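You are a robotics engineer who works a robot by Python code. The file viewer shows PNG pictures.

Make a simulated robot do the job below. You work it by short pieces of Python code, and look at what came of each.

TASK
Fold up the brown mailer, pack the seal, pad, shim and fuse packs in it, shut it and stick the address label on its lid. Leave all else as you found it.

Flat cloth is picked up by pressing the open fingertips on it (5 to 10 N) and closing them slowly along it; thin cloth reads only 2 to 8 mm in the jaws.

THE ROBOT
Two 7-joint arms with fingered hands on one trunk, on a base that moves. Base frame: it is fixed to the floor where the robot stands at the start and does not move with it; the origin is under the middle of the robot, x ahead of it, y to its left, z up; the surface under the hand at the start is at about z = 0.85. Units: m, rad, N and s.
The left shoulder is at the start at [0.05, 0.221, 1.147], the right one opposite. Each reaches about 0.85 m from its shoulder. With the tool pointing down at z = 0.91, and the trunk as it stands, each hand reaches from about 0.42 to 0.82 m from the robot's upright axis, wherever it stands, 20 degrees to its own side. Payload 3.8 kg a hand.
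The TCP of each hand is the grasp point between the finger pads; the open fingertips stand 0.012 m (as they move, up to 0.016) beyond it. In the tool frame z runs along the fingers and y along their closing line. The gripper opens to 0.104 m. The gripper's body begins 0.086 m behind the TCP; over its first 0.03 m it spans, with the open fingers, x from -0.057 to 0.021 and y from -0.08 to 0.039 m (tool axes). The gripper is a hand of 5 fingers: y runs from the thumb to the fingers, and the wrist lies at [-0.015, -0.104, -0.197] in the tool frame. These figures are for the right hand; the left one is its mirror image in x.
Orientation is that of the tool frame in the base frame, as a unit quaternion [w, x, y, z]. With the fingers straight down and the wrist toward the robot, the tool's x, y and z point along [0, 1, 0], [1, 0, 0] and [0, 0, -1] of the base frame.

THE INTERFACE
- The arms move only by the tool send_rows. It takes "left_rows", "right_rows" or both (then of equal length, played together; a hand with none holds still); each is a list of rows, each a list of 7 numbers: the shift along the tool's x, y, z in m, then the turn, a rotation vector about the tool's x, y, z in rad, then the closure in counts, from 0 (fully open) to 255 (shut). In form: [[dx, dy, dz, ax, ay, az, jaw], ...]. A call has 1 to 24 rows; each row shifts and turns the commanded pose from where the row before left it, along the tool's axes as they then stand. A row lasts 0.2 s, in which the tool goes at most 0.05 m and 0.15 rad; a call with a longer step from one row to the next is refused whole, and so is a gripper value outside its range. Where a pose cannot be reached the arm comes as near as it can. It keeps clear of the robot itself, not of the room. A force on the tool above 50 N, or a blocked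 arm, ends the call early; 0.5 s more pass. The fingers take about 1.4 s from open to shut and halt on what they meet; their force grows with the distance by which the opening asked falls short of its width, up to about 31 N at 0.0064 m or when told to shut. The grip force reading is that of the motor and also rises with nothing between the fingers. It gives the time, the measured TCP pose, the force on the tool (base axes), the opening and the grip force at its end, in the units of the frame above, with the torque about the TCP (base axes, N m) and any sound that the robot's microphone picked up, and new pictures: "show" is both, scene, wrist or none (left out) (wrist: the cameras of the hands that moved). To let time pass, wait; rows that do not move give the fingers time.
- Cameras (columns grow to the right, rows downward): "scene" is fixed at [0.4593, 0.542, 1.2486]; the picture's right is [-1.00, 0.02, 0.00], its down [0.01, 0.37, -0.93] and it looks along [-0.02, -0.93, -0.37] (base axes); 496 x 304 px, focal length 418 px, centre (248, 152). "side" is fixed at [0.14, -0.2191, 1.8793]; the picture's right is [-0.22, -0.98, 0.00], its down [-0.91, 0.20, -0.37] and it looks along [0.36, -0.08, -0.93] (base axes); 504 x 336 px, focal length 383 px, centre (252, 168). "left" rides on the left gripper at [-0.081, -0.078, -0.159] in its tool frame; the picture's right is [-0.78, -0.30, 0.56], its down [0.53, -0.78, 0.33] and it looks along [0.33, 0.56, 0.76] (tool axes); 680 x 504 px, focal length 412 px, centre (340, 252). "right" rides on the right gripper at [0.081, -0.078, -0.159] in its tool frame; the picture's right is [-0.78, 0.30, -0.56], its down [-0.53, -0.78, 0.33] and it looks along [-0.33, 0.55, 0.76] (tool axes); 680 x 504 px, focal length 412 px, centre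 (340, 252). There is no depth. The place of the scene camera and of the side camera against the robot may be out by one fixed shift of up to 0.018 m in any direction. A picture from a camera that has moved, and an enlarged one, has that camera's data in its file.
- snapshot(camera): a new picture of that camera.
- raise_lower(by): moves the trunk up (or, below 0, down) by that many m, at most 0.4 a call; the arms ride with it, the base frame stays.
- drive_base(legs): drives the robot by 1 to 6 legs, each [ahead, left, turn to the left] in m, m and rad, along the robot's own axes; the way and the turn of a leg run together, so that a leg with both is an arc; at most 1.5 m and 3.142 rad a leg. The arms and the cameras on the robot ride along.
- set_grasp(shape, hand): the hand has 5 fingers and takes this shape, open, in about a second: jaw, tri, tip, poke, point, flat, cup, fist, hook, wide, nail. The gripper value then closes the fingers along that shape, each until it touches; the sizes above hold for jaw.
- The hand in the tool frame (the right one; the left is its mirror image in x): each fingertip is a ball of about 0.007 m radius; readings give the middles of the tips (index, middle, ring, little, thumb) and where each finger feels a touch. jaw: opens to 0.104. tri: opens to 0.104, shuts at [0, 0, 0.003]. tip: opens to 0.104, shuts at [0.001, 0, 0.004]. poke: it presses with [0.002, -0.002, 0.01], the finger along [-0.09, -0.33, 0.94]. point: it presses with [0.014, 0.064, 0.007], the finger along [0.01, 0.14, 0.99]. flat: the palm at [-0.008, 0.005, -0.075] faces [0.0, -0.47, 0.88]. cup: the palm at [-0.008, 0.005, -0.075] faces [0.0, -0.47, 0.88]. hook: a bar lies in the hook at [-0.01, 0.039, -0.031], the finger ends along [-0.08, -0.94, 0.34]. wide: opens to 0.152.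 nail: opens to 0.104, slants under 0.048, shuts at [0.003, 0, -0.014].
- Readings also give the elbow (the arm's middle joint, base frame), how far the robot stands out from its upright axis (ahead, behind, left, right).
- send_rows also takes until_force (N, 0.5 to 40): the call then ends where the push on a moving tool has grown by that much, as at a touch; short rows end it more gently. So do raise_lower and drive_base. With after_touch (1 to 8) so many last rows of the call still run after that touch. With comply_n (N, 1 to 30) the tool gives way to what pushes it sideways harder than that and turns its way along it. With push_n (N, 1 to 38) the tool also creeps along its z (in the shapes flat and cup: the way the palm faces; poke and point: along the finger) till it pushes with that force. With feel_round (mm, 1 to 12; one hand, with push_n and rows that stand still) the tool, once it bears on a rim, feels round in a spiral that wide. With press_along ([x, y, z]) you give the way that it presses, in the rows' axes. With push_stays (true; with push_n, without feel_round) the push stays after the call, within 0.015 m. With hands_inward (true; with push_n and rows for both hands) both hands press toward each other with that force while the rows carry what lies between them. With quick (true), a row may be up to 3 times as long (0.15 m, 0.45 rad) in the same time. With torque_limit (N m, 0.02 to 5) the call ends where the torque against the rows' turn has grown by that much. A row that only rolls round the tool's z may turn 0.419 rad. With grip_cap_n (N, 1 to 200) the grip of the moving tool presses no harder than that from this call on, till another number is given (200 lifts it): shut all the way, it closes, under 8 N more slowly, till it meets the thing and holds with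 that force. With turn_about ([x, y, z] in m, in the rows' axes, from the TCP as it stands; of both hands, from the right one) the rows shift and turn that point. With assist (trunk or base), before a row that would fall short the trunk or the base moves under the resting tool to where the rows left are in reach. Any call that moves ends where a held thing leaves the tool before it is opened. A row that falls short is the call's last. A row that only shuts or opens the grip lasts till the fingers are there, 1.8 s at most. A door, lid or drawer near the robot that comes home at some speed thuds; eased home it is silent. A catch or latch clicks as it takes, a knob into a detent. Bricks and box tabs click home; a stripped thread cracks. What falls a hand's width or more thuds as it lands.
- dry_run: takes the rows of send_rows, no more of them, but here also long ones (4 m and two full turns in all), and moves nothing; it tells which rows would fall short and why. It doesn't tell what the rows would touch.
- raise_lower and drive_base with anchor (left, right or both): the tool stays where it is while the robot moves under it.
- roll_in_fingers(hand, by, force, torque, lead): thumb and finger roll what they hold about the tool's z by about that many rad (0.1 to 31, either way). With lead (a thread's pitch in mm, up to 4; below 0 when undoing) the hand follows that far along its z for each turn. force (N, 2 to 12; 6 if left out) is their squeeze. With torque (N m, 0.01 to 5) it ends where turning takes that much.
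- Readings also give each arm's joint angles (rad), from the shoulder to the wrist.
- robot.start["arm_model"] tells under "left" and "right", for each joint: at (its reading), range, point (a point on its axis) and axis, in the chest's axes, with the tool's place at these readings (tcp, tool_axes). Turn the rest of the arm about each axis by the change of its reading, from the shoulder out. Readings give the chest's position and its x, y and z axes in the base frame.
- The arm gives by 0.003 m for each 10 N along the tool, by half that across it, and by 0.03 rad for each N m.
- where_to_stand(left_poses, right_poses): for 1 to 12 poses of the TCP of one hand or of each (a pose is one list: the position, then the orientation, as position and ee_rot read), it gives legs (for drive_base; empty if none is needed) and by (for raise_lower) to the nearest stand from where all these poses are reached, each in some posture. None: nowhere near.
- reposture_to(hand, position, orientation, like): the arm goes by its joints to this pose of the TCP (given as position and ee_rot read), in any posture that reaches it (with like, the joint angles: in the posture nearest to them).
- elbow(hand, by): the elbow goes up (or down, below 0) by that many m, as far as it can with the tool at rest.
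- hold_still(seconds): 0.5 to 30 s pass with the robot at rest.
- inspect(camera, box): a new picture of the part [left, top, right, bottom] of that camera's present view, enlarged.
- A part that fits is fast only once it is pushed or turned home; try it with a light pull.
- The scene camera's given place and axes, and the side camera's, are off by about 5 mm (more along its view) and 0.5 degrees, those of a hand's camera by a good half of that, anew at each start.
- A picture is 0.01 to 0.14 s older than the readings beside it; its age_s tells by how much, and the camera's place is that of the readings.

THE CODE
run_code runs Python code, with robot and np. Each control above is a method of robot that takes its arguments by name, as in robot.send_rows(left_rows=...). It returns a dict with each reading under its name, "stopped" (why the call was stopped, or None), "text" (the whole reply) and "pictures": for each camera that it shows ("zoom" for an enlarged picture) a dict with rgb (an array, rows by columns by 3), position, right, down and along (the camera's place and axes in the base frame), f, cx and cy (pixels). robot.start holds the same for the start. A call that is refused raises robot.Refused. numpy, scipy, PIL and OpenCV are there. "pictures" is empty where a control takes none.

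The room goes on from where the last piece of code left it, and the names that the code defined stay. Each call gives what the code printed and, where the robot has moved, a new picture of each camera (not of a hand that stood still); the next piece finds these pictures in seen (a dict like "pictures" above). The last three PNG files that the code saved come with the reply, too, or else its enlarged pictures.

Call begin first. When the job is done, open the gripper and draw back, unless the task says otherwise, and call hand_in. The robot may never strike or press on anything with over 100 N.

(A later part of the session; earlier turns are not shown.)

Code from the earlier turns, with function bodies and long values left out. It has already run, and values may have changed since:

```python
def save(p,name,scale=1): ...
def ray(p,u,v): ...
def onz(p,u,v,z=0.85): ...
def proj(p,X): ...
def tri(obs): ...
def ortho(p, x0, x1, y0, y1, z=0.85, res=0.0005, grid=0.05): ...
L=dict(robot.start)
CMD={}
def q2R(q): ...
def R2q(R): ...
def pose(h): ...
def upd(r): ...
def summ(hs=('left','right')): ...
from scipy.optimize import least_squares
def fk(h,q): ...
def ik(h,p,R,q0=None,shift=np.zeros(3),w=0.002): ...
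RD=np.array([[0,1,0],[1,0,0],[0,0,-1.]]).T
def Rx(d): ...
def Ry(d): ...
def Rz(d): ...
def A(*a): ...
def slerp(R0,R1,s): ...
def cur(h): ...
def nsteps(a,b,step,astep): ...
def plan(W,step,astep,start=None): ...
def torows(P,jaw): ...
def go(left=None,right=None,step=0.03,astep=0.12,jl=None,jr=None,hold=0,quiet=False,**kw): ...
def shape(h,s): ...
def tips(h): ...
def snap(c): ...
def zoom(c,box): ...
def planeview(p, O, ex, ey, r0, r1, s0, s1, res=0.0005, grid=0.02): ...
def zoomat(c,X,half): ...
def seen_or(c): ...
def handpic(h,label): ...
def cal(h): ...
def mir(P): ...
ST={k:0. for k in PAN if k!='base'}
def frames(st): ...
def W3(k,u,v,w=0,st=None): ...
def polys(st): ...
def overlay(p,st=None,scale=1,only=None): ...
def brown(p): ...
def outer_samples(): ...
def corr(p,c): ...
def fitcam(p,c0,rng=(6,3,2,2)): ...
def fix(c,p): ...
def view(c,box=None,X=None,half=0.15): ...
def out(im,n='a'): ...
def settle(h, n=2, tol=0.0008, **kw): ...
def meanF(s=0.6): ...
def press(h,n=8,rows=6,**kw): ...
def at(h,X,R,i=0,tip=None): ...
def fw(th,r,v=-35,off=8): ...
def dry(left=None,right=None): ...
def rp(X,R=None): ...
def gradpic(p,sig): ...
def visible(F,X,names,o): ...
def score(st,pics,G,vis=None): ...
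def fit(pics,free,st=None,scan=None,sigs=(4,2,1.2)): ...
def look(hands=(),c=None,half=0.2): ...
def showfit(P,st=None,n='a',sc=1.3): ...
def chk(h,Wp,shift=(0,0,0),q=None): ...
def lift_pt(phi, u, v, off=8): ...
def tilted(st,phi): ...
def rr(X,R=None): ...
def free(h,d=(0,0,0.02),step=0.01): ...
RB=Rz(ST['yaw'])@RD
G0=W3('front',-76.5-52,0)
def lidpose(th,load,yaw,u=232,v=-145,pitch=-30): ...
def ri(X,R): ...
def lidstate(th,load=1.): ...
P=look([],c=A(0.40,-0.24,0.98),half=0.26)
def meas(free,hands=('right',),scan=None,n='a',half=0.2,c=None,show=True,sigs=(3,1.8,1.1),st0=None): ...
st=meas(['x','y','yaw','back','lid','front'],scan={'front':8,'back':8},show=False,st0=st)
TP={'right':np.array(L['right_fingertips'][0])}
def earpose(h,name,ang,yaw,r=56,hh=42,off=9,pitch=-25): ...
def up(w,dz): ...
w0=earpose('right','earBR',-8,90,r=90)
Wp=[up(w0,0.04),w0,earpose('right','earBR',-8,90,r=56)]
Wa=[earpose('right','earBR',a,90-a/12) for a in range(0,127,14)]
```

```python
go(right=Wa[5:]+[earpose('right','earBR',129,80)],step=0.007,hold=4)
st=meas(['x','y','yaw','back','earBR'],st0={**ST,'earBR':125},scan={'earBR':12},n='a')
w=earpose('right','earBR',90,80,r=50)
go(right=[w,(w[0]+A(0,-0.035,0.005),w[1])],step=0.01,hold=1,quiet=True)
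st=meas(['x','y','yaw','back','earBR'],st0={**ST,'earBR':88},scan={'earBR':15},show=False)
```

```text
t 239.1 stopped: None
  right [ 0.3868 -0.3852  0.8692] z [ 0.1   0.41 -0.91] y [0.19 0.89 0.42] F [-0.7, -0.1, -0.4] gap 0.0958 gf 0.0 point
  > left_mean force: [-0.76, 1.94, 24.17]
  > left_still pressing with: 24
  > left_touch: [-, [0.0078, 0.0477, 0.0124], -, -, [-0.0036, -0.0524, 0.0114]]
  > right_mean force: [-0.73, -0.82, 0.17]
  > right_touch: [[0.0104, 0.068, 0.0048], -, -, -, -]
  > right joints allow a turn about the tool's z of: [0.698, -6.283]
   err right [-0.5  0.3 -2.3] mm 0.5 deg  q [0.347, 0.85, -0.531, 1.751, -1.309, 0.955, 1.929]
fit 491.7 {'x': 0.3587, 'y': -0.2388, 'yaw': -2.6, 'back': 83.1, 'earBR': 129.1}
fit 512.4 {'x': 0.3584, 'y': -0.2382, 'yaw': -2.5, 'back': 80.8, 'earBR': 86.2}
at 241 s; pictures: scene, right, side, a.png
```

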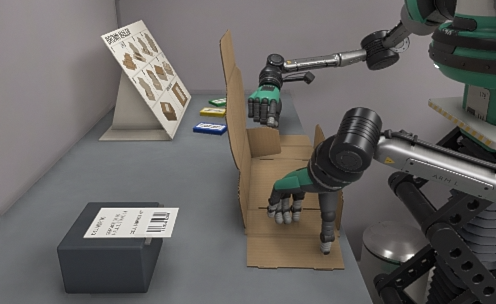

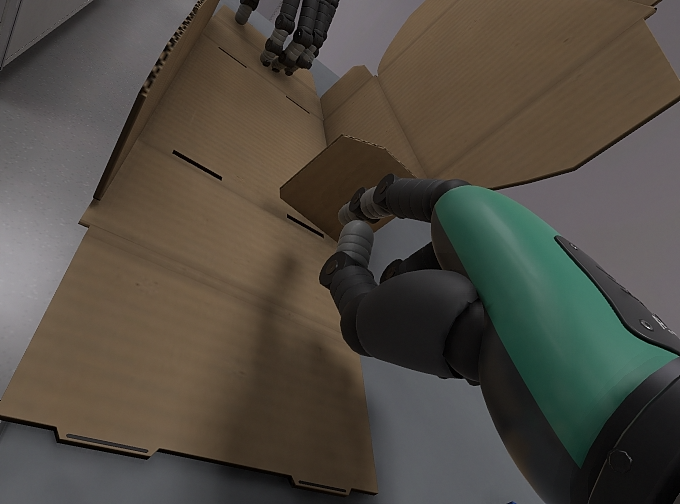

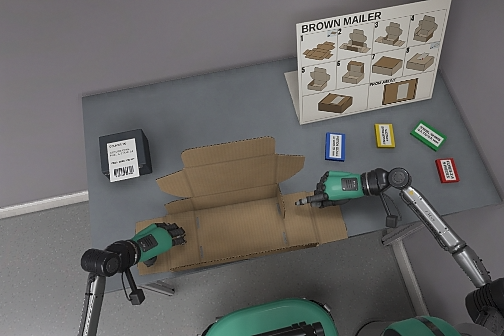

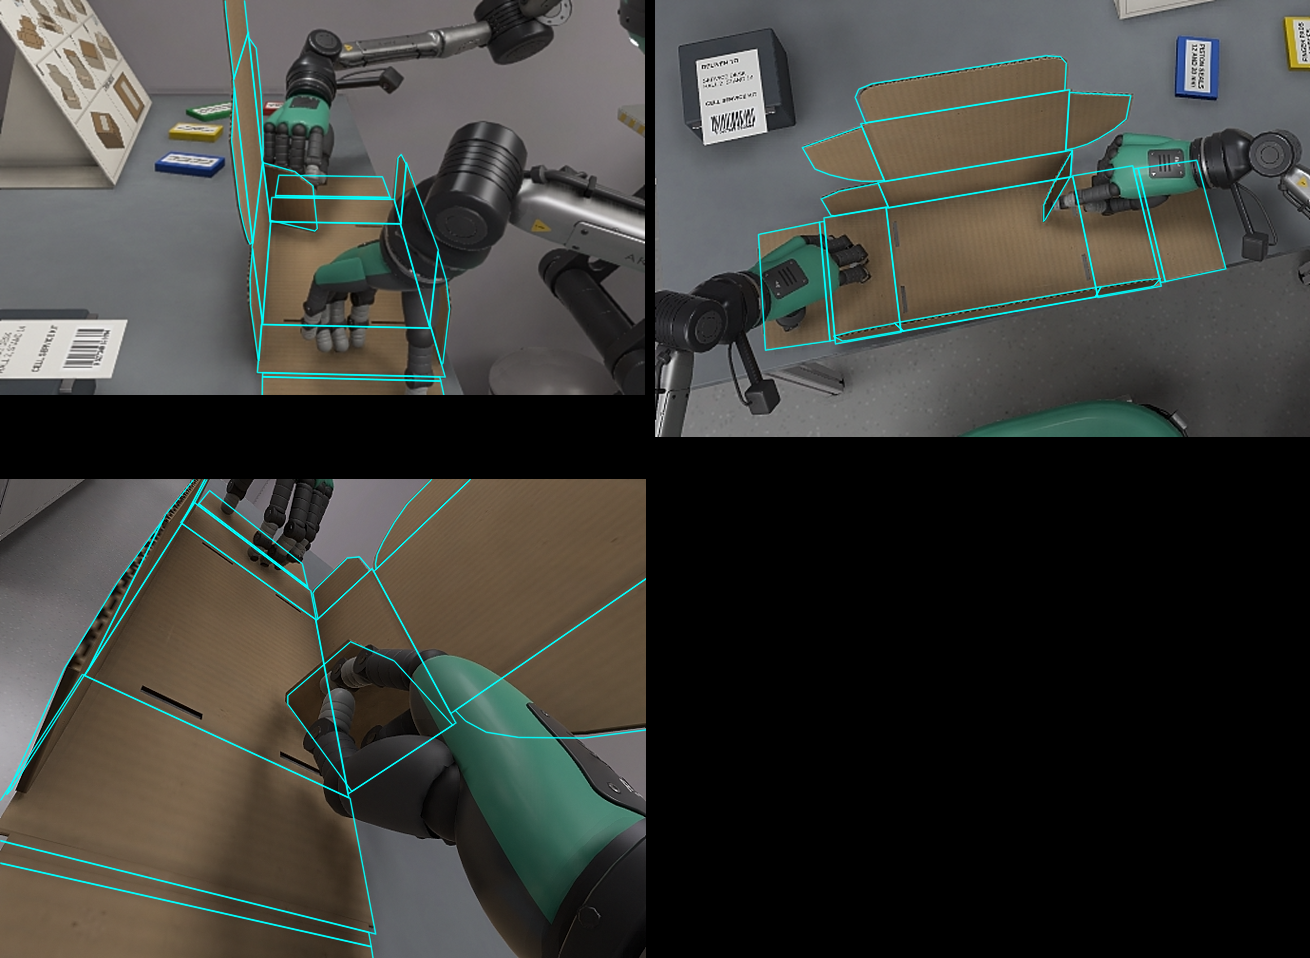

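```python
ST.update(st)
w0=earpose('right','earFR',-10,65,r=95)
Wp=[(cur('right')[0]+A(0,-0.05,0.02),cur('right')[1]),up(w0,0.02),w0,earpose('right','earFR',-10,65,r=56)]
Wa=[earpose('right','earFR',a,65,hh=40) for a in list(range(0,127,14))+[131]]
dry(right=Wp+Wa)
go(right=Wp,step=0.02,hold=1,quiet=True);print(settle('right'),tips('right')[0])
go(right=Wa,step=0.007,hold=4)
st=meas(['x','y','yaw','front','earFR'],st0={**ST,'earFR':128},scan={'earFR':12},n='a')
w=earpose('right','earFR',88,65,r=50)
go(right=[w,(w[0]+A(0,-0.04,0.01),w[1])],step=0.01,hold=1,quiet=True)
st=meas(['x','y','yaw','back','front','earFR','earBR'],st0={**ST,'earFR':88},scan={'earFR':15},show=False)
```

```text
every row is in reach
[ 0.0014  0.0009 -0.0003] [ 0.2549 -0.4046  0.8949]
t 252.3 stopped: None
  right [ 0.3107 -0.3801  0.8678] z [ 0.19  0.37 -0.91] y [0.42 0.81 0.42] F [1.7, -0.1, 1.6] gap 0.0958 gf 0.1 point
  > left_mean force: [-0.83, 1.44, 24.32]
  > left_still pressing with: 24
  > left_touch: [-, [0.0079, 0.0479, 0.0121], -, -, [-0.0041, -0.0532, 0.0104]]
  > right_mean force: [0.54, -0.65, -0.04]
  > right_touch: [[0.0185, 0.0667, 0.0056], -, -, -, -]
  > right joints allow a turn about the tool's z of: [0.873, -4.363]
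   err right [-1.7 -0.8  0.9] mm 0.4 deg  q [-0.113, 1.066, -0.368, 2.169, -1.564, 0.518, 2.276]
fit 469.2 {'x': 0.3585, 'y': -0.239, 'yaw': -2.6, 'front': 89.3, 'earFR': 129.2}
fit 511.9 {'x': 0.3586, 'y': -0.2387, 'yaw': -2.4, 'back': 80.6, 'front': 89.2, 'earFR': 89.8, 'earBR': 85.1}
at 255 s; pictures: scene, right, side, a.png
```

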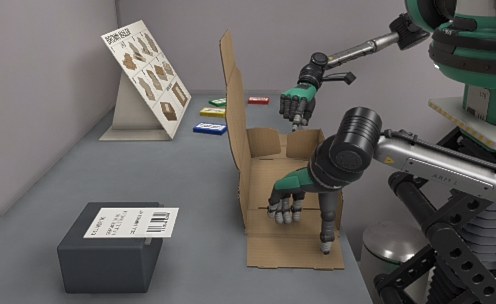

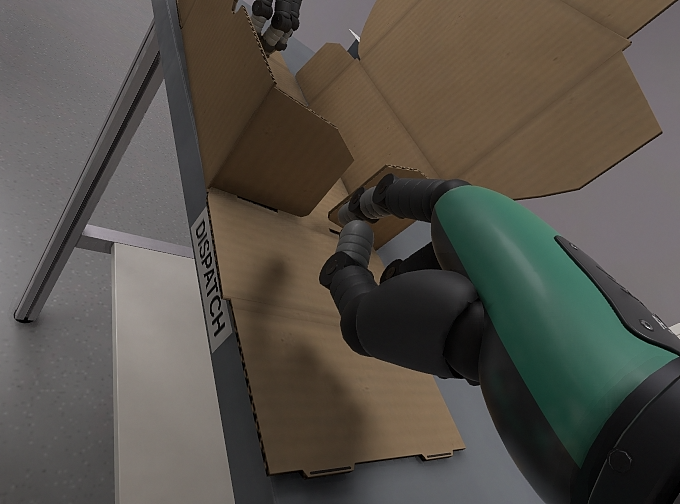

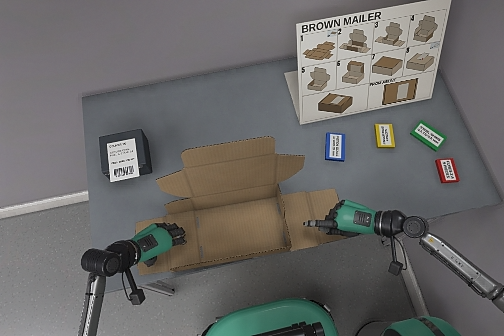

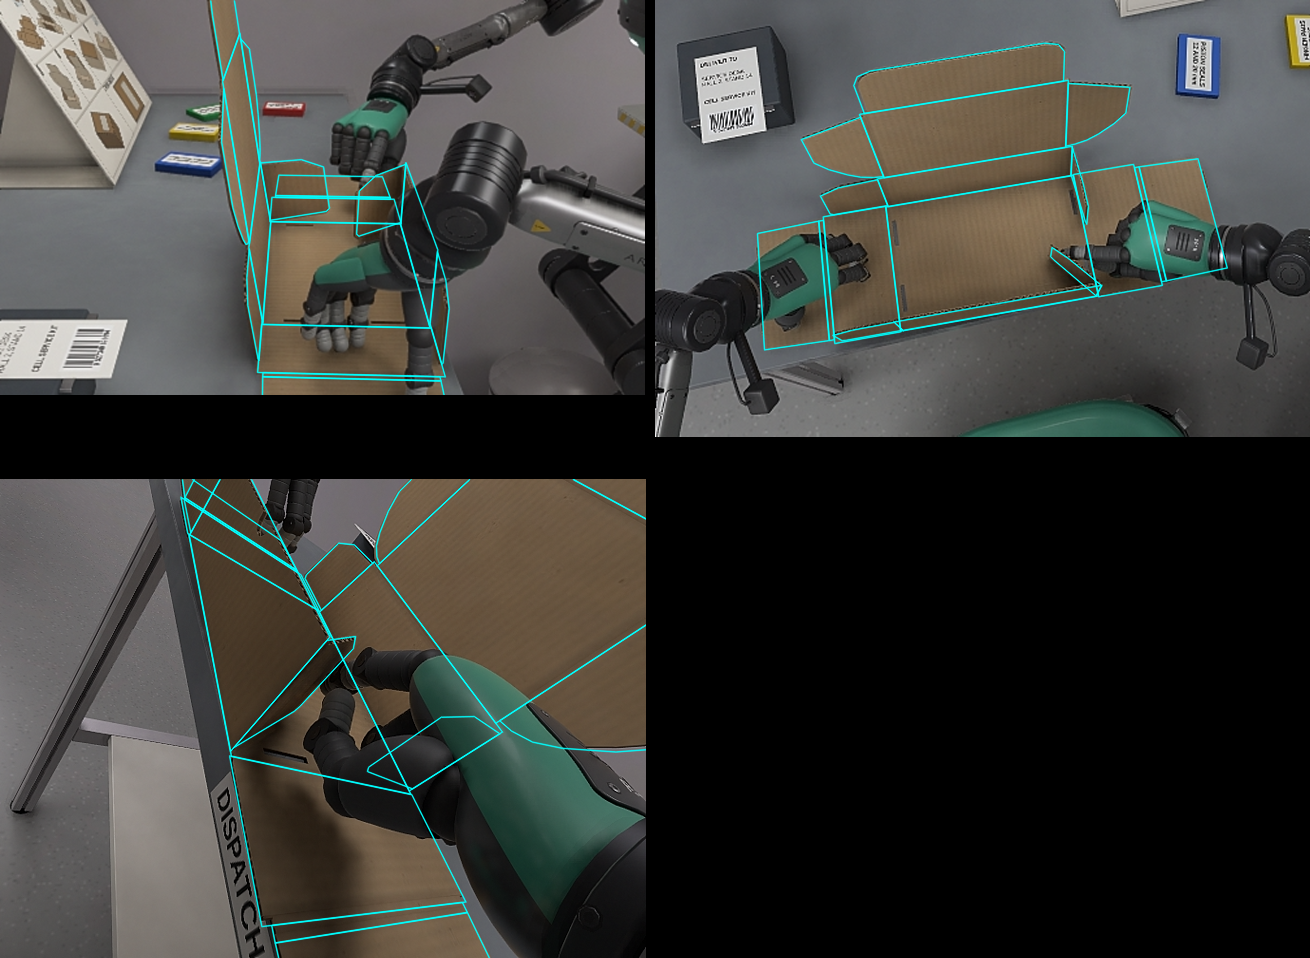

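```python
ST.update(st)
RH2R=Rz(62)@RD
go(right=[(cur('right')[0]+A(0,-0.02,0.10),cur('right')[1]),(A(0.35,-0.40,1.01),RH2R)],quiet=True)
shape('right','jaw')
def holdbase(h,u,v,R,n=18,j=60,zt=0.965):
    H=W3('base',u,v)
    go(**{h:[(A(H[0],H[1],max(zt,min(cur(h)[0][2],1.0))),R)]},**{'j'+h[0]:j},hold=1,quiet=True)
    go(**{h:[(A(H[0],H[1],0.885),R)]},step=0.02,hold=1,quiet=True);settle(h,tol=0.002)
    go(**{h:(A(H[0],H[1],0.868),R)},step=0.006,hold=1,quiet=True)
    press(h,n,rows=8);print(tips(h))
holdbase('right',0,-12,RH2R)
free('left',(0,0,0.03))
go(left=(A(0.37,0.02,1.0),Rz(-80)@RD@Rx(-20)),quiet=True)
shape('left','point');meanF(1)
TP['left']=np.array(L['left_fingertips'][0]);print(TP)
w0=earpose('left','earBL',-9,88,r=90)
Wp=[up(w0,0.04),w0,earpose('left','earBL',-9,88,r=56)]
Wa=[earpose('left','earBL',a,88-a/12) for a in list(range(0,127,14))+[131]]
dry(left=Wp+Wa);chk('left',Wp[1:2])
```

```text
right jaw [[0.0061, 0.0553, 0.0041], [-0.0107, 0.0549, 0.0032], [-0.027, 0.0498, 0.0016], [-0.0418, 0.0466, -0.0141], [0.0003, -0.0549, 0.0033]] 0.0971 None
t 263.3 stopped: None
  right [ 0.3554 -0.3141  0.9624] z [-0.02  0.02 -1.  ] y [0.44 0.9  0.01] F [-1.2, 0.0, 0.3] gap 0.0779 gf 0.0 jaw
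  > left_still pressing with: 24
  > left_touch: [-, [0.0081, 0.0474, 0.0119], -, -, [-0.0039, -0.0522, 0.0105]]
  > right_still pressing with: 18
  > right hand out of reach, approached as far as the arm can: row 1 (row 1: joint 2, 7 at its end (1 is at the shoulder); short by 0.0 m and 0.0 rad)
  > right joints allow a turn about the tool's z of: [0.0, -1.047]
[[ 0.3709 -0.2691  0.9586]
 [ 0.3858 -0.2766  0.9588]
 [ 0.3998 -0.2839  0.9622]
 [ 0.4154 -0.29    0.9757]
 [ 0.3342 -0.3574  0.9587]]
left point [[-0.0135, 0.0666, -0.0027], [0.0103, -0.0078, -0.0521], [0.0243, -0.0112, -0.0561], [0.0382, -0.0102, -0.0611], [-0.0185, 0.0334, -0.027]] 0.0 None
{'right': array([0.0143, 0.0619, 0.0001]), 'left': array([-0.0145,  0.0631,  0.0004])}
every row is in reach
   left [ 0.95  0.48 -0.23  0.54  1.52 -1.77 -1.84] e 0.000 0.000 elb [0.2  0.09 1.07] wr [0.5 0.2 1. ]
at 268 s; pictures: scene, right, left, side
```

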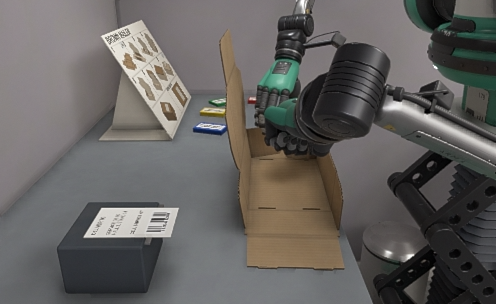

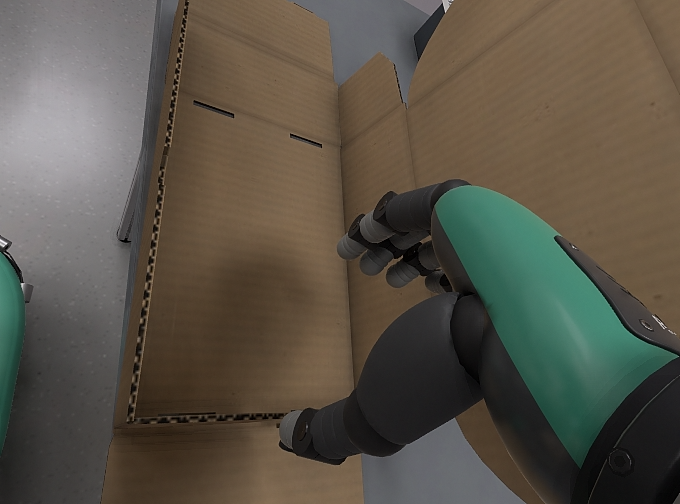

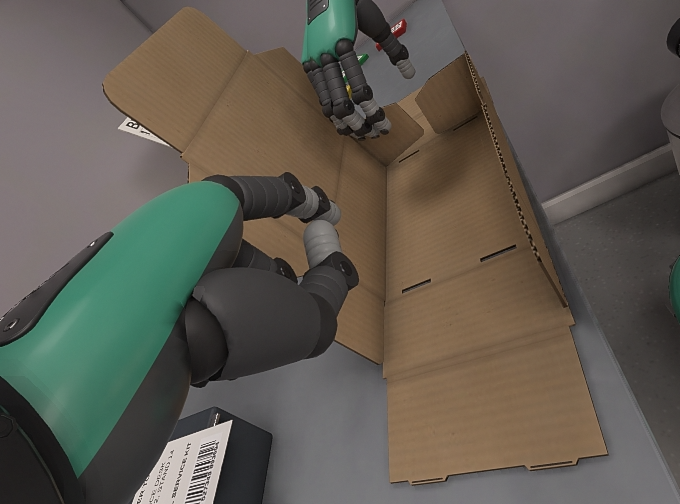

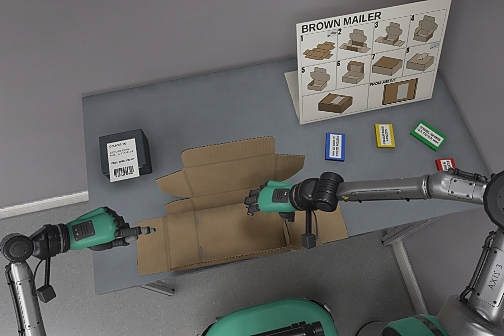

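```python
print(L['right_joint angles'],L['right_elbow'],L['left_joint angles'])
_go=go
class Short(Exception): pass
def go(left=None,right=None,ok=False,**kw):
    r=_go(left=left,right=right,**kw)
    if not ok and ('out of reach' in r['text'] or (r['stopped'] and 'until_force' not in kw)):
        summ();CMD.clear();raise Short(str(r['stopped']))
    return r
CMD.clear()
p,R=pose('right')
go(right=[(p+A(0,-0.03,0.06),R),(A(0.33,-0.50,1.08),Rz(50)@RD)],ok=True)
CMD.clear()
for q0 in ([0.384,0.419,-0.731,1.677,0.843,-1.087,-0.489],):
    chk('right',[(A(0.33,-0.50,1.08),Rz(50)@RD),(A(0.358,-0.25,0.97),RH2R),(A(0.358,-0.25,0.865),RH2R)],q=q0)
```

```text
[-0.812, 2.567, 0.564, 2.1, -1.087, 0.183, 2.981] [0.1947, -0.63, 1.3569] [0.264, 0.829, 0.154, 1.758, 1.824, -1.641, -1.101]
t 271.3 stopped: None
  right [ 0.3255 -0.4976  1.0825] z [ 0.01  0.   -1.  ] y [0.65 0.76 0.01] F [-0.8, 0.8, 0.2] gap 0.0779 gf 0.1 jaw
  > right joints allow a turn about the tool's z of: [0.349, -4.887]
   err right [-4.5  2.4  2.5] mm 0.5 deg  q [0.243, 2.124, -0.145, 2.3, -0.822, 0.646, 2.662]
   right [ 0.4   0.82  0.15  2.28  1.39 -1.77 -0.16] e 0.000 0.000 elb [ 0.07 -0.7   1.04] wr [ 0.27 -0.59  1.28]
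   right [ 0.6   0.32 -0.63  2.07  0.79 -1.59 -0.11] e 0.000 0.000 elb [ 0.15 -0.56  0.98] wr [ 0.32 -0.35  1.17]
   right [ 0.43  0.37 -0.7   1.96  0.7  -1.33 -0.23] e 0.000 0.000 elb [ 0.1  -0.57  0.96] wr [ 0.32 -0.35  1.06]
at 271 s; pictures: scene, right, side
```

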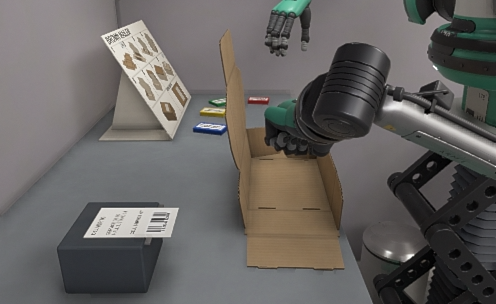

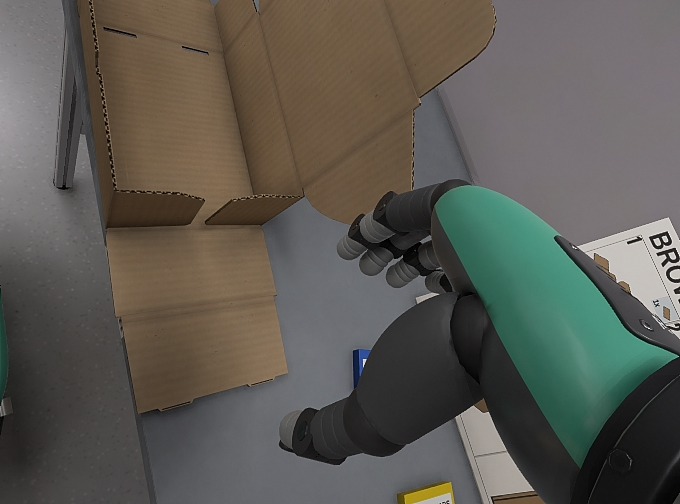

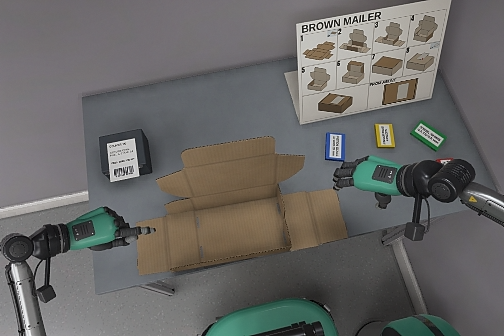

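```python
qa=A(0.1,1.2,-0.3,2.1,-0.9,0.0,2.2)
pa,Ra,pts=fk('right',qa);print(pa,Ra[:,2],Ra[:,1],pts[3],pts[5])
qb,e,ea=ik('right',pa,Ra,q0=[0.1,1.2,-0.3,2.1,1.0,-0.05,0.3]);print(qb,e,ea)
for s in np.linspace(0,1,5): print(fk('right',qa+(qb-qa)*s)[0])
dry(right=(pa,Ra))
```

```text
[ 0.4692 -0.4487  1.0393] [ 0.5797  0.5311 -0.6181] [0.6003 0.2347 0.7647] [ 0.0155 -0.7535  1.1027] [ 0.3005 -0.5903  1.0786]
[ 0.0992  1.1991 -0.2994  2.1001  0.9996 -0.0003  0.2996] 1.1455605421360107e-06 6.39785670485941e-06
[ 0.4692 -0.4487  1.0393]
[ 0.4692 -0.4487  1.0393]
[ 0.4692 -0.4487  1.0393]
[ 0.4692 -0.4487  1.0393]
[ 0.4692 -0.4487  1.0393]
every row is in reach
at 271 s; pictures: scene, side
```

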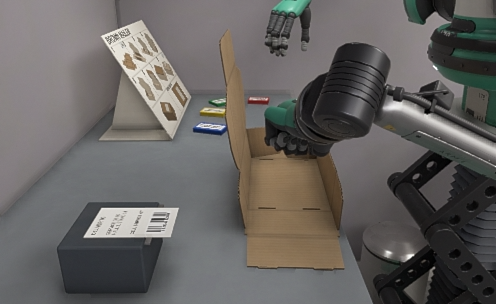

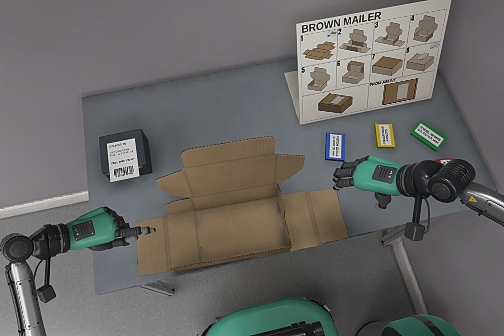

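```python
q0=np.array(L['right_joint angles'])
def f(x):
    q=np.r_[x[:4],-0.8,0.0,x[4]];p,R,pts=fk('right',q)
    return np.r_[p-A(0.42,-0.62,1.10),0.02*(x-A(0.1,1.0,0,2.0,2.0)),0.1*R[2,0]]
x=least_squares(f,A(0.1,1.0,0,2.0,2.0)).x;qa=np.r_[x[:4],-0.8,0.0,x[4]];print(qa)
qb=qa.copy();qb[4]+=1.5;qb[6]-=1.5
for s in np.linspace(0,1,6):
    p,R,pts=fk('right',q0+(qb-q0)*s);print(p,R[:,2].round(2),pts[3].round(2),pts[5].round(2))
pa,Ra,_=fk('right',qb)
```

```text
[-0.5416  0.6867  0.5296  2.2845 -0.8     0.      1.6774]
[ 0.3252 -0.4979  1.0817] [ 0.01  0.   -1.  ] [-0.01 -0.74  1.37] [ 0.27 -0.59  1.28]
[ 0.3375 -0.4092  1.107 ] [ 0.16  0.39 -0.91] [ 0.01 -0.77  1.29] [ 0.28 -0.58  1.24]
[ 0.3651 -0.382   1.1561] [ 0.38  0.65 -0.65] [ 0.01 -0.78  1.21] [ 0.28 -0.58  1.21]
[ 0.4049 -0.423   1.1872] [ 0.64  0.66 -0.4 ] [-0.01 -0.77  1.13] [ 0.27 -0.6   1.17]
[ 0.4334 -0.5136  1.1691] [ 0.85  0.43 -0.3 ] [-0.06 -0.73  1.07] [ 0.25 -0.63  1.13]
[ 0.4223 -0.6197  1.1001] [ 0.91  0.12 -0.4 ] [-0.12 -0.68  1.02] [ 0.2  -0.66  1.08]
at 271 s; pictures: none, as the robot has not moved
```

```python
go(right=[(A(0.36,-0.56,1.09),slerp(cur('right')[1],Ra,0.4)),(pa,Ra)])
q0=np.array(L['right_joint angles'])
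qb,e,ea=ik('right',pa,Ra,q0=np.r_[q0[:4],0.7,-0.2,0.2]);print(qb,e,ea)
for s in np.linspace(0,1,6):
    p,R,pts=fk('right',q0+(qb-q0)*s);print(p,R[:,2].round(2),pts[3].round(2),pts[5].round(2))
```

```text
t 276.5 stopped: None
  right [ 0.421  -0.6252  1.0992] z [ 0.91  0.12 -0.39] y [0.39 0.04 0.92] F [0.9, -0.5, 0.4] gap 0.0779 gf 0.0 jaw
  > right joints allow a turn about the tool's z of: [1.571, -2.443]
   err right [-1.3 -5.5 -0.9] mm 0.2 deg  q [1.665, 1.906, -2.058, 2.276, -1.391, -0.66, 2.672]
[ 1.8865  1.9481 -2.2355  2.2868  1.7466  0.5791 -0.5219] 4.8110238216356836e-05 0.0002352922898763444
[ 0.4218 -0.6255  1.0999] [ 0.91  0.12 -0.39] [-0.09 -0.77  1.2 ] [ 0.2  -0.67  1.08]
[ 0.4152 -0.6436  1.0157] [ 0.71  0.   -0.7 ] [-0.09 -0.77  1.2 ] [ 0.2  -0.67  1.08]
[ 0.3886 -0.6041  0.9744] [ 0.54  0.12 -0.83] [-0.09 -0.77  1.19] [ 0.2  -0.67  1.08]
[ 0.3782 -0.556   0.9972] [ 0.55  0.31 -0.77] [-0.09 -0.77  1.19] [ 0.2  -0.67  1.08]
[ 0.3957 -0.5533  1.0583] [ 0.74  0.37 -0.56] [-0.09 -0.77  1.18] [ 0.2  -0.66  1.08]
[ 0.4223 -0.6198  1.1001] [ 0.91  0.12 -0.4 ] [-0.09 -0.77  1.18] [ 0.2  -0.66  1.08]
at 277 s; pictures: scene, right, side
```

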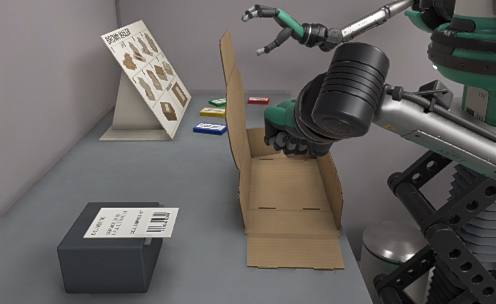

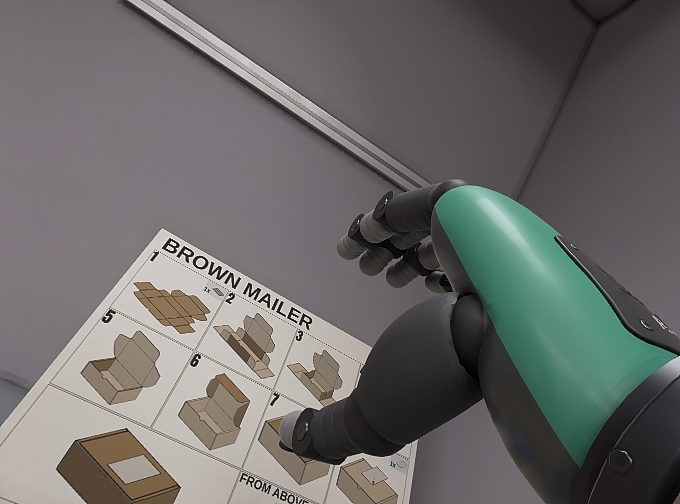

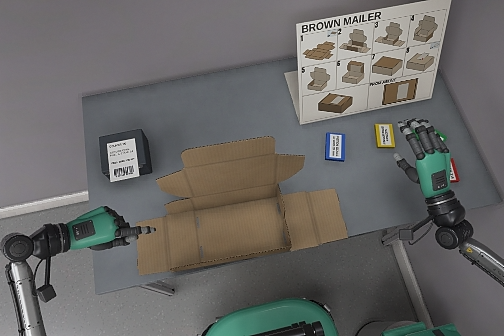

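```python
for qb in (A(-0.3,0.7,0.3,2.2,0.5,-0.6,0.4),A(0.2,0.8,0.1,2.1,0.8,-1.2,0.4)):
  for s in np.linspace(0,1,7):
    p,R,pts=fk('right',q0+(qb-q0)*s);print(p.round(3),R[:,2].round(2),R[:,1].round(2),pts[3].round(2),pts[5].round(2))
  print()
```

```text
[ 0.422 -0.626  1.1  ] [ 0.91  0.12 -0.39] [0.39 0.04 0.92] [-0.09 -0.77  1.2 ] [ 0.2  -0.67  1.08]
[ 0.464 -0.581  1.105] [ 0.89  0.06 -0.45] [0.43 0.2  0.88] [-0.03 -0.78  1.22] [ 0.25 -0.63  1.1 ]
[ 0.492 -0.518  1.098] [ 0.86  0.07 -0.5 ] [0.47 0.28 0.84] [ 0.03 -0.78  1.2 ] [ 0.28 -0.57  1.11]
[ 0.504 -0.47   1.085] [ 0.81  0.1  -0.58] [0.54 0.26 0.8 ] [ 0.06 -0.76  1.15] [ 0.29 -0.53  1.12]
[ 0.505 -0.463  1.067] [ 0.74  0.13 -0.66] [0.63 0.19 0.75] [ 0.05 -0.74  1.09] [ 0.3  -0.52  1.12]
[ 0.494 -0.511  1.034] [ 0.67  0.14 -0.73] [0.73 0.08 0.68] [ 0.01 -0.71  1.03] [ 0.29 -0.56  1.11]
[ 0.45  -0.608  0.98 ] [ 0.59  0.09 -0.8 ] [ 0.81 -0.06  0.59] [-0.07 -0.68  1.  ] [ 0.25 -0.63  1.08]

[ 0.422 -0.626  1.1  ] [ 0.91  0.12 -0.39] [0.39 0.04 0.92] [-0.09 -0.77  1.2 ] [ 0.2  -0.67  1.08]
[ 0.472 -0.616  1.141] [ 0.93 -0.01 -0.36] [0.36 0.11 0.93] [-0.03 -0.78  1.22] [ 0.25 -0.64  1.12]
[ 0.511 -0.592  1.159] [ 0.91 -0.12 -0.39] [0.4  0.09 0.91] [ 0.02 -0.78  1.21] [ 0.29 -0.59  1.14]
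[ 0.534 -0.57   1.149] [ 0.83 -0.18 -0.52] [0.53 0.02 0.85] [ 0.06 -0.77  1.17] [ 0.31 -0.55  1.17]
[ 0.536 -0.557  1.114] [ 0.68 -0.15 -0.72] [ 0.72 -0.06  0.69] [ 0.08 -0.75  1.12] [ 0.32 -0.54  1.18]
[ 0.514 -0.554  1.065] [ 0.46 -0.01 -0.89] [ 0.88 -0.08  0.46] [ 0.07 -0.72  1.07] [ 0.33 -0.56  1.19]
[ 0.469 -0.564  1.019] [ 0.26  0.19 -0.95] [ 0.97 -0.01  0.26] [ 0.04 -0.7   1.02] [ 0.32 -0.62  1.18]
at 277 s; pictures: none, as the robot has not moved
```

```python
qb=A(0.2,0.8,0.1,2.1,0.8,-1.2,0.4);pb,Rb,_=fk('right',qb)
r=upd(robot.reposture_to(hand='right',position=list(map(float,pb)),orientation=R2q(Rb),like=list(map(float,qb))));CMD.clear();summ(['right']);print(L['right_joint angles'])
dry(right=[(A(0.35,-0.45,1.02),Rz(40)@RD),(A(0.358,-0.25,1.0),RH2R),(A(0.358,-0.25,0.865),RH2R)])
go(right=[(A(0.35,-0.47,1.02),Rz(40)@RD)])
holdbase('right',0,-12,RH2R)
print(L['right_joint angles'])
```

```text
t 280.2 stopped: None
  right [ 0.4686 -0.566   1.0198] z [ 0.26  0.2  -0.95] y [ 0.96 -0.01  0.26] F [0.0, -0.8, -0.7] gap 0.0775 gf 0.1 jaw
[0.176, 1.026, 0.016, 2.094, 0.885, -1.04, 0.543]
every row is in reach
t 282.6 stopped: None
  right [ 0.3498 -0.4721  1.0192] z [-0.   -0.01 -1.  ] y [ 0.77  0.64 -0.01] F [-1.1, 0.3, -0.6] gap 0.0775 gf 0.1 jaw
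  > right joints allow a turn about the tool's z of: [2.443, -3.316]
   err right [-0.2 -2.1 -0.8] mm 0.5 deg  q [0.332, 1.171, -0.159, 2.323, 1.292, -1.281, 0.103]
t 290.0 stopped: None
  right [ 0.3607 -0.2508  0.8633] z [ 0.02  0.01 -1.  ] y [0.47 0.88 0.02] F [-1.4, -1.6, 19.6] gap 0.078 gf 0.1 jaw
  > left_mean force: [-0.02, 0.0, 0.08]
  > right_mean force: [-0.25, -0.42, 15.02]
  > right_still pressing with: 18
  > right_touch: [-, [-0.0078, 0.0475, 0.0115], -, -, [0.0029, -0.0536, 0.0097]]
  > right joints allow a turn about the tool's z of: [1.92, -3.142]
[[ 0.3777 -0.2063  0.8596]
 [ 0.3921 -0.2156  0.8608]
 [ 0.406  -0.222   0.8644]
 [ 0.4209 -0.2284  0.8786]
 [ 0.3382 -0.2935  0.8593]]
[0.623, 0.55, -0.927, 1.951, 0.817, -1.143, -0.07]
at 290 s; pictures: scene, right, side
```

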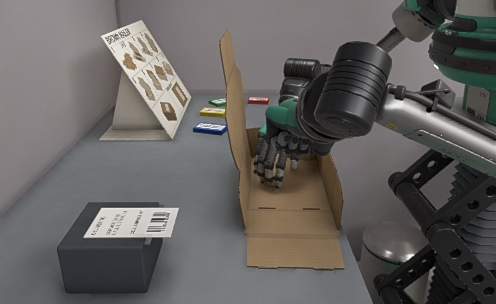

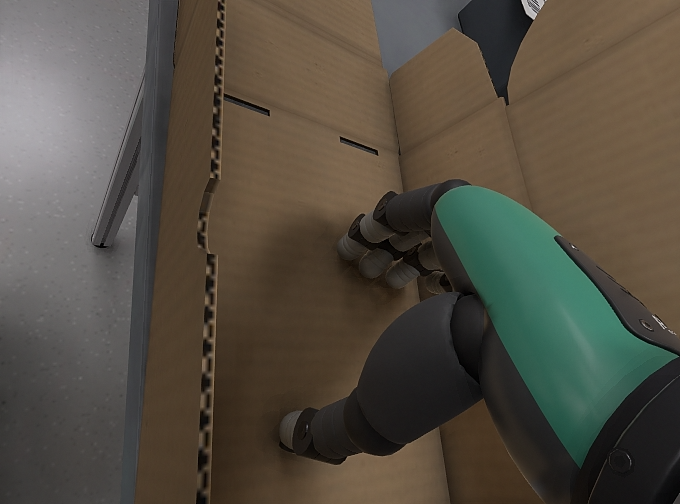

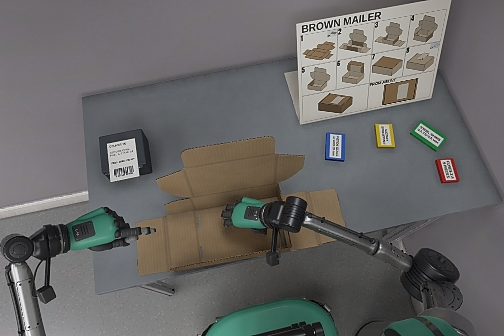

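```python
CMD.pop('left',None)
st=meas(['x','y','yaw','back','front'],hands=('left',),show=False);ST.update(st)
w0=earpose('left','earBL',-9,83,r=92)
Wp=[up(w0,0.04),w0,earpose('left','earBL',-9,83,r=56)]
Wa=[earpose('left','earBL',a,83-a/30,hh=44) for a in list(range(0,127,14))+[133]]
dry(left=Wp+Wa)
go(left=Wp,step=0.02,hold=1,quiet=True);print(settle('left'),tips('left')[0])
go(left=Wa,step=0.007,hold=4)
st=meas(['x','y','yaw','back','earBL'],hands=('left',),st0={**ST,'earBL':128},scan={'earBL':12},show=False)
w=earpose('left','earBL',88,80,r=52,hh=44)
go(left=[w,(w[0]+A(0,0.04,0.005),w[1])],step=0.01,hold=1,quiet=True)
st=meas(['x','y','yaw','back','earBL'],hands=('left',),st0={**ST,'earBL':88},scan={'earBL':15})
```

```text
fit 545.4 {'x': 0.3592, 'y': -0.2388, 'yaw': -2.7, 'back': 80.4, 'front': 89.2}
every row is in reach
[ 0.0005 -0.0005  0.0003] [ 0.4671 -0.0735  0.8899]
t 301.2 stopped: None
  left [ 0.4059 -0.098   0.877 ] z [ 0.07 -0.42 -0.91] y [ 0.13 -0.9   0.43] F [-0.6, 0.2, 1.5] gap 0.0959 gf 0.0 point
  > left_mean force: [-0.44, 0.91, 0.29]
  > left_touch: [[-0.011, 0.0692, 0.0054], -, -, -, -]
  > right_mean force: [0.06, -0.23, 18.44]
  > right_still pressing with: 18
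  > right_touch: [-, [-0.0084, 0.0475, 0.0117], -, -, [0.0032, -0.0537, 0.0116]]
  > left joints allow a turn about the tool's z of: [2.094, -2.793]
   err left [-0.2 -0.6  0.1] mm 0.3 deg  q [0.311, 0.56, -0.155, 1.585, 1.621, -1.4, -1.288]
fit 426.3 {'x': 0.3591, 'y': -0.2394, 'yaw': -2.7, 'back': 80.5, 'earBL': 130.0}
fit 482.5 {'x': 0.3588, 'y': -0.2387, 'yaw': -2.7, 'back': 78.1, 'earBL': 98.9}
at 305 s; pictures: scene, left, side, a.png
```

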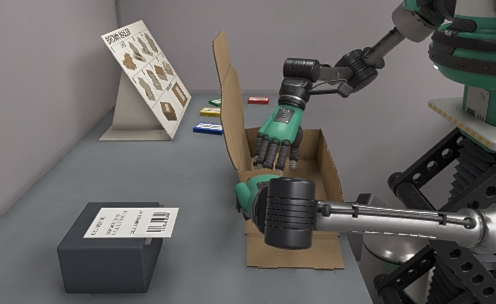

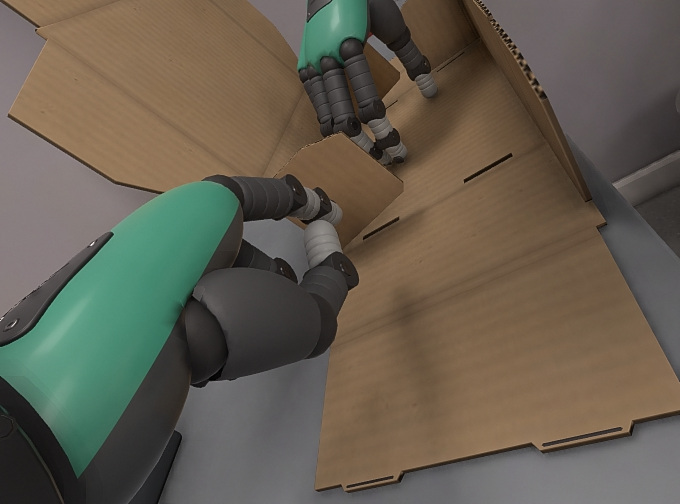

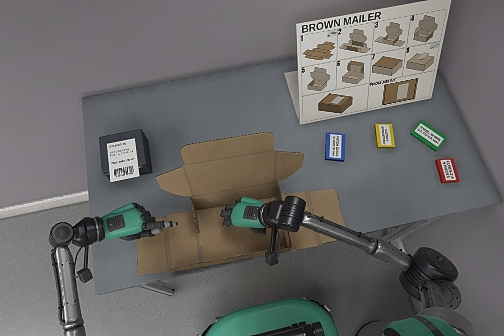

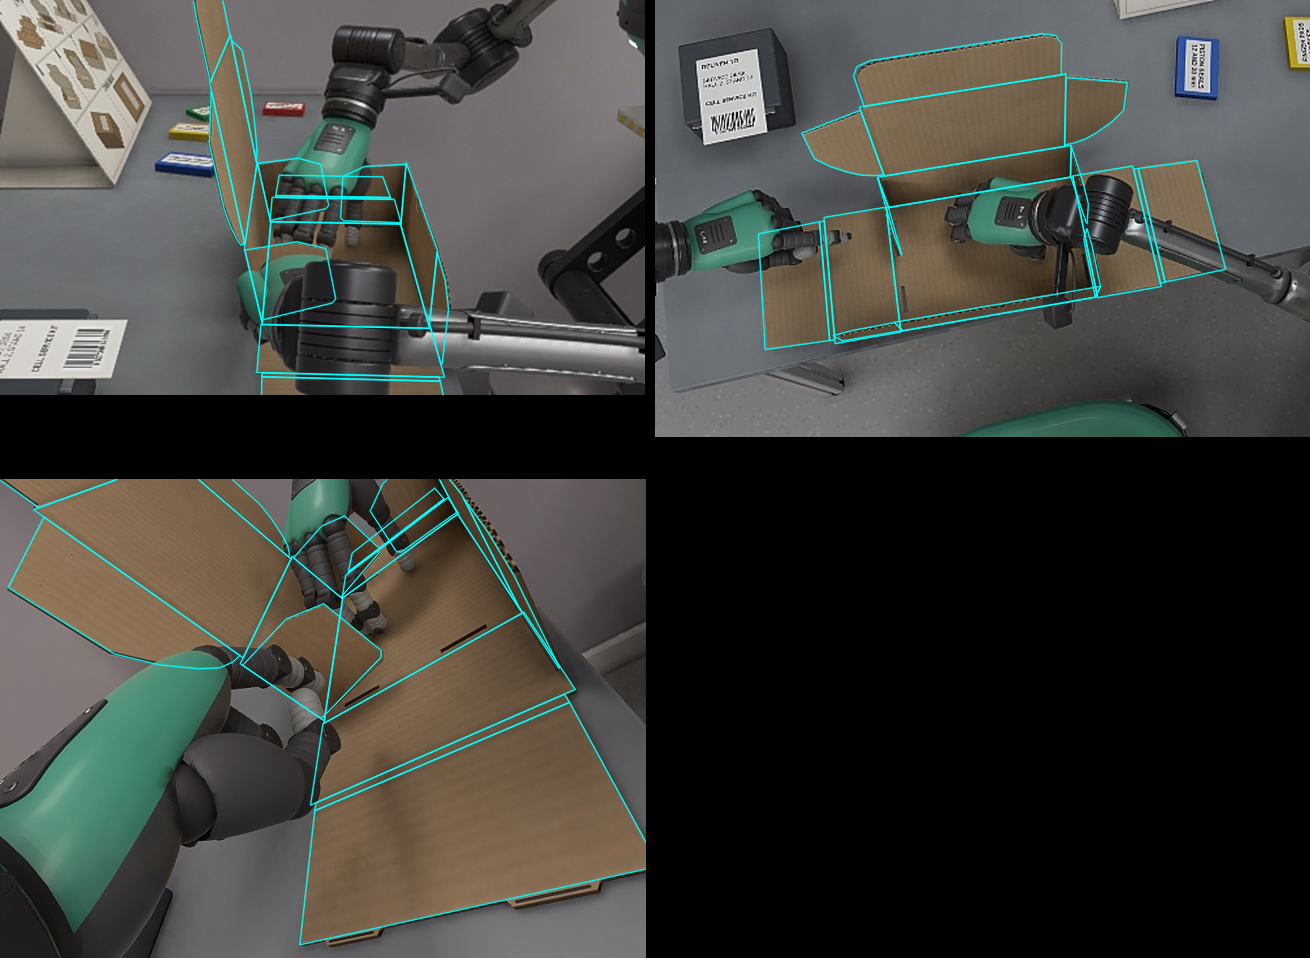

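```python
ST.update(st)
w0=earpose('left','earFL',-10,62,r=95)
Wp=[(cur('left')[0]+A(0,0.05,0.02),cur('left')[1]),up(w0,0.02),w0,earpose('left','earFL',-10,62,r=56)]
Wa=[earpose('left','earFL',a,62,hh=40) for a in list(range(0,127,14))+[128]]
dry(left=Wp+Wa)
go(left=Wp,step=0.02,hold=1,quiet=True);print(settle('left'),tips('left')[0])
go(left=Wa,step=0.007,hold=3)
w=earpose('left','earFL',88,62,r=50)
go(left=[w,(w[0]+A(0,0.05,0.02),w[1])],step=0.01,hold=1,quiet=True)
st=meas(['x','y','yaw','back','front','earFL','earBL'],hands=('left',),st0={**ST,'earFL':88},scan={'earFL':15})
```

```text
every row is in reach
[-0.0008 -0.0003 -0.0005] [ 0.2724 -0.0627  0.8939]
t 314.8 stopped: None
  left [ 0.325  -0.0909  0.8668] z [ 0.18 -0.39 -0.9 ] y [ 0.39 -0.82  0.43] F [0.9, 0.6, -0.1] gap 0.0 gf 0.1 point
  > left_mean force: [0.68, 0.91, 0.4]
  > left_touch: [[-0.0193, 0.0681, 0.0068], -, -, -, -]
  > right_mean force: [1.3, 1.68, 17.85]
  > right_still pressing with: 18
  > right_touch: [-, [-0.0082, 0.047, 0.0108], -, -, [0.0033, -0.0523, 0.0111]]
  > left joints allow a turn about the tool's z of: [2.793, -1.396]
   err left [ 0.8 -0.1  0.4] mm 0.4 deg  q [-0.218, 0.532, 0.112, 2.044, 1.489, -1.154, -1.105]
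fit 500.8 {'x': 0.36, 'y': -0.2383, 'yaw': -2.8, 'back': 78.5, 'front': 89.1, 'earFL': 85.3, 'earBL': 97.9}
at 317 s; pictures: scene, left, side, a.png
```

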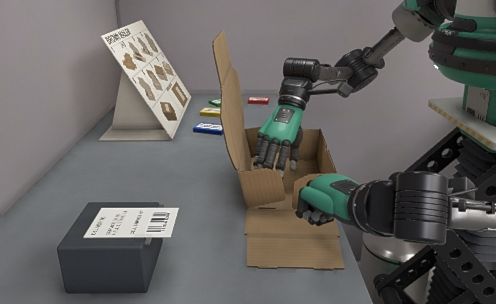

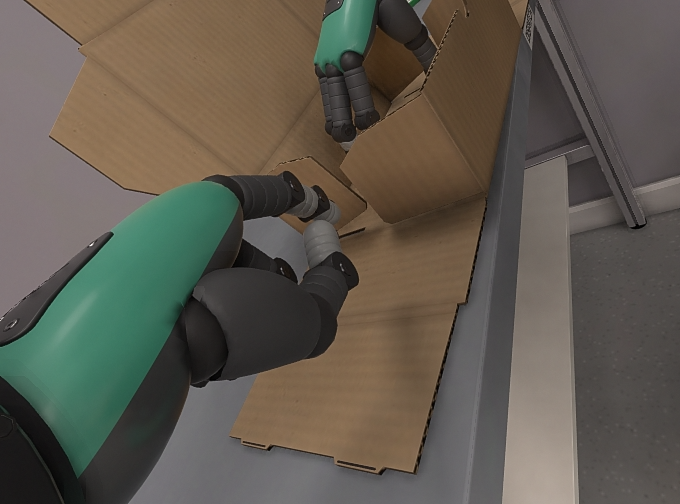

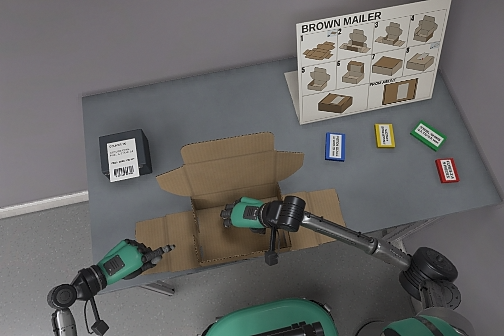

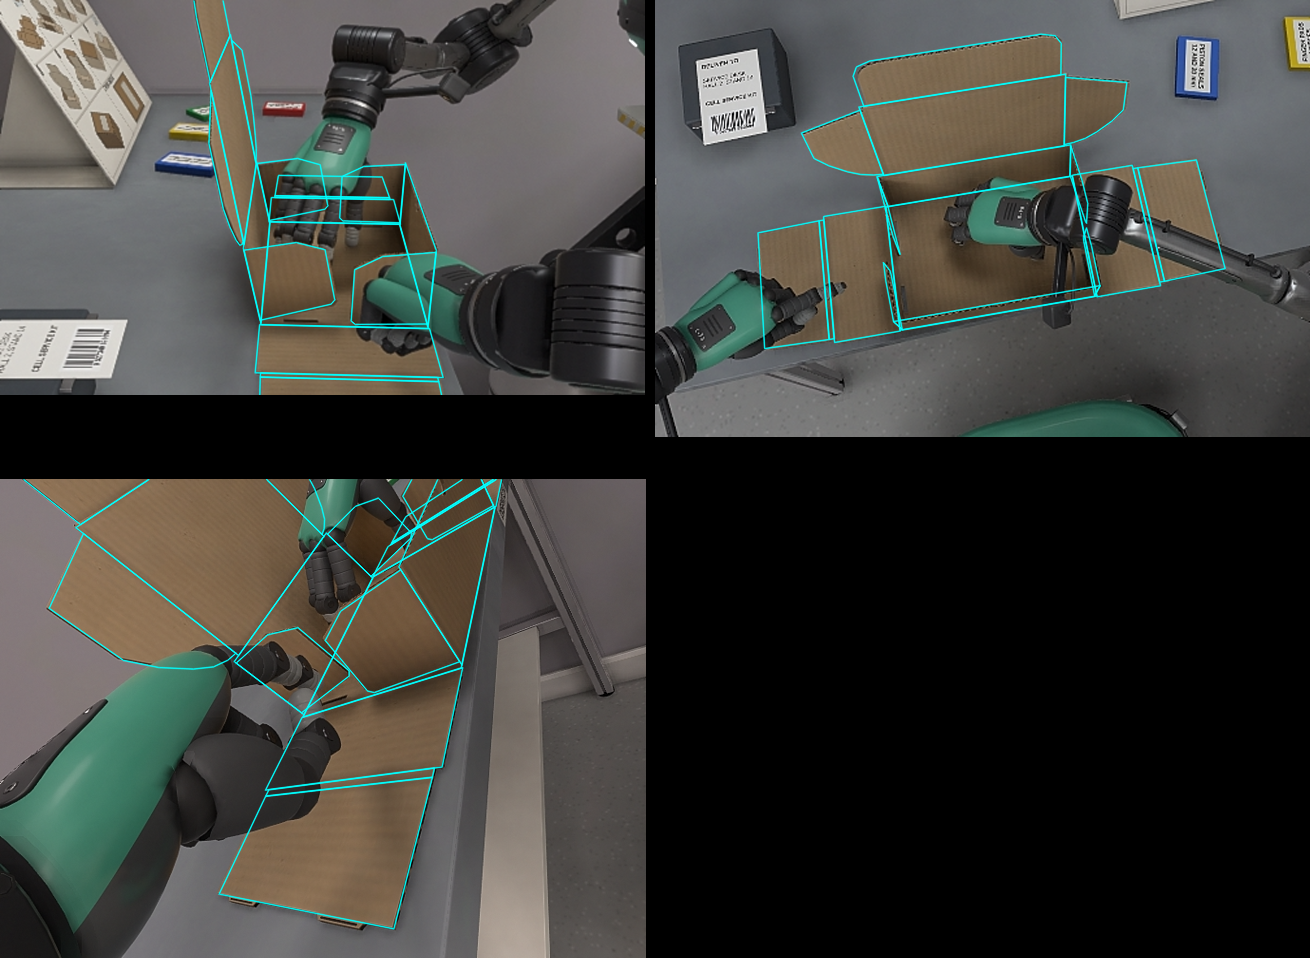

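```python
ST.update(st)
go(left=(cur('left')[0]+A(0,0.05,0.08),cur('left')[1]),quiet=True)
free('right',(0,0,0.03))
go(right=(A(0.358,-0.255,0.975),RH2R),step=0.02,quiet=True)
r=upd(robot.drive_base(legs=[[-0.06,0,0]]));CMD.clear();summ();print(L['robot x, y, heading'])
shape('right','tri')
G0=W3('front',-76.5-52,0);print(G0)
RB=Rz(ST['yaw'])@RD
dry(right=[(G0+A(0.004,0,0.07),RB),(G0,RB),(G0+A(-0.034,-0.01,0),RD)])
S2={**ST,'x':0.328,'y':-0.25,'yaw':0}
for h,sv in(('left',1),('right',-1)):
    chk(h,[(W3('base',-10,sv*110,25,S2),Rz(-sv*90)@RD),(W3('base',-10,sv*110,55,S2),Rz(-sv*90)@RD@Rx(-30)),(W3('base',-10,sv*170,100,S2),Rz(-sv*90)@RD@Rx(-40))])
```

```text
t 319.4 stopped: stopped in row 3 (right hand): the held thing left the tool; the commanded pose is now the measured one
  left [0.3276 0.0476 0.9671] z [ 0.18 -0.39 -0.9 ] y [ 0.39 -0.82  0.43] F [-0.4, -0.8, -0.2] gap 0.096 gf 0.1 point
  right [ 0.3592 -0.2518  0.8657] z [ 0. -0. -1.] y [ 0.47  0.88 -0.  ] F [0.0, -0.3, 0.3] gap 0.0781 gf 0.1 jaw
  > right joints allow a turn about the tool's z of: [1.92, -3.142]
  > stopped in row 3 (right hand): the held thing left the tool; the commanded pose is now the measured one
Traceback (most recent call last):
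  File "code53", line 4, in <module>
    free('right',(0,0,0.03))
    ~~~~^^^^^^^^^^^^^^^^^^^^
  File "code30", line 4, in free
    p,R=pose(h);CMD.pop(h,None);go(**{h:(p+np.array(d),R)},step=step,quiet=True,hold=1);CMD.pop(h,None)
                                ~~^^^^^^^^^^^^^^^^^^^^^^^^^^^^^^^^^^^^^^^^^^^^^^^^^^^^^
  File "code45", line 8, in go
    summ();CMD.clear();raise Short(str(r['stopped']))
                       ^^^^^^^^^^^^^^^^^^^^^^^^^^^^^^
Short: stopped in row 3 (right hand): the held thing left the tool; the commanded pose is now the measured one
at 319 s; pictures: scene, left, side
```

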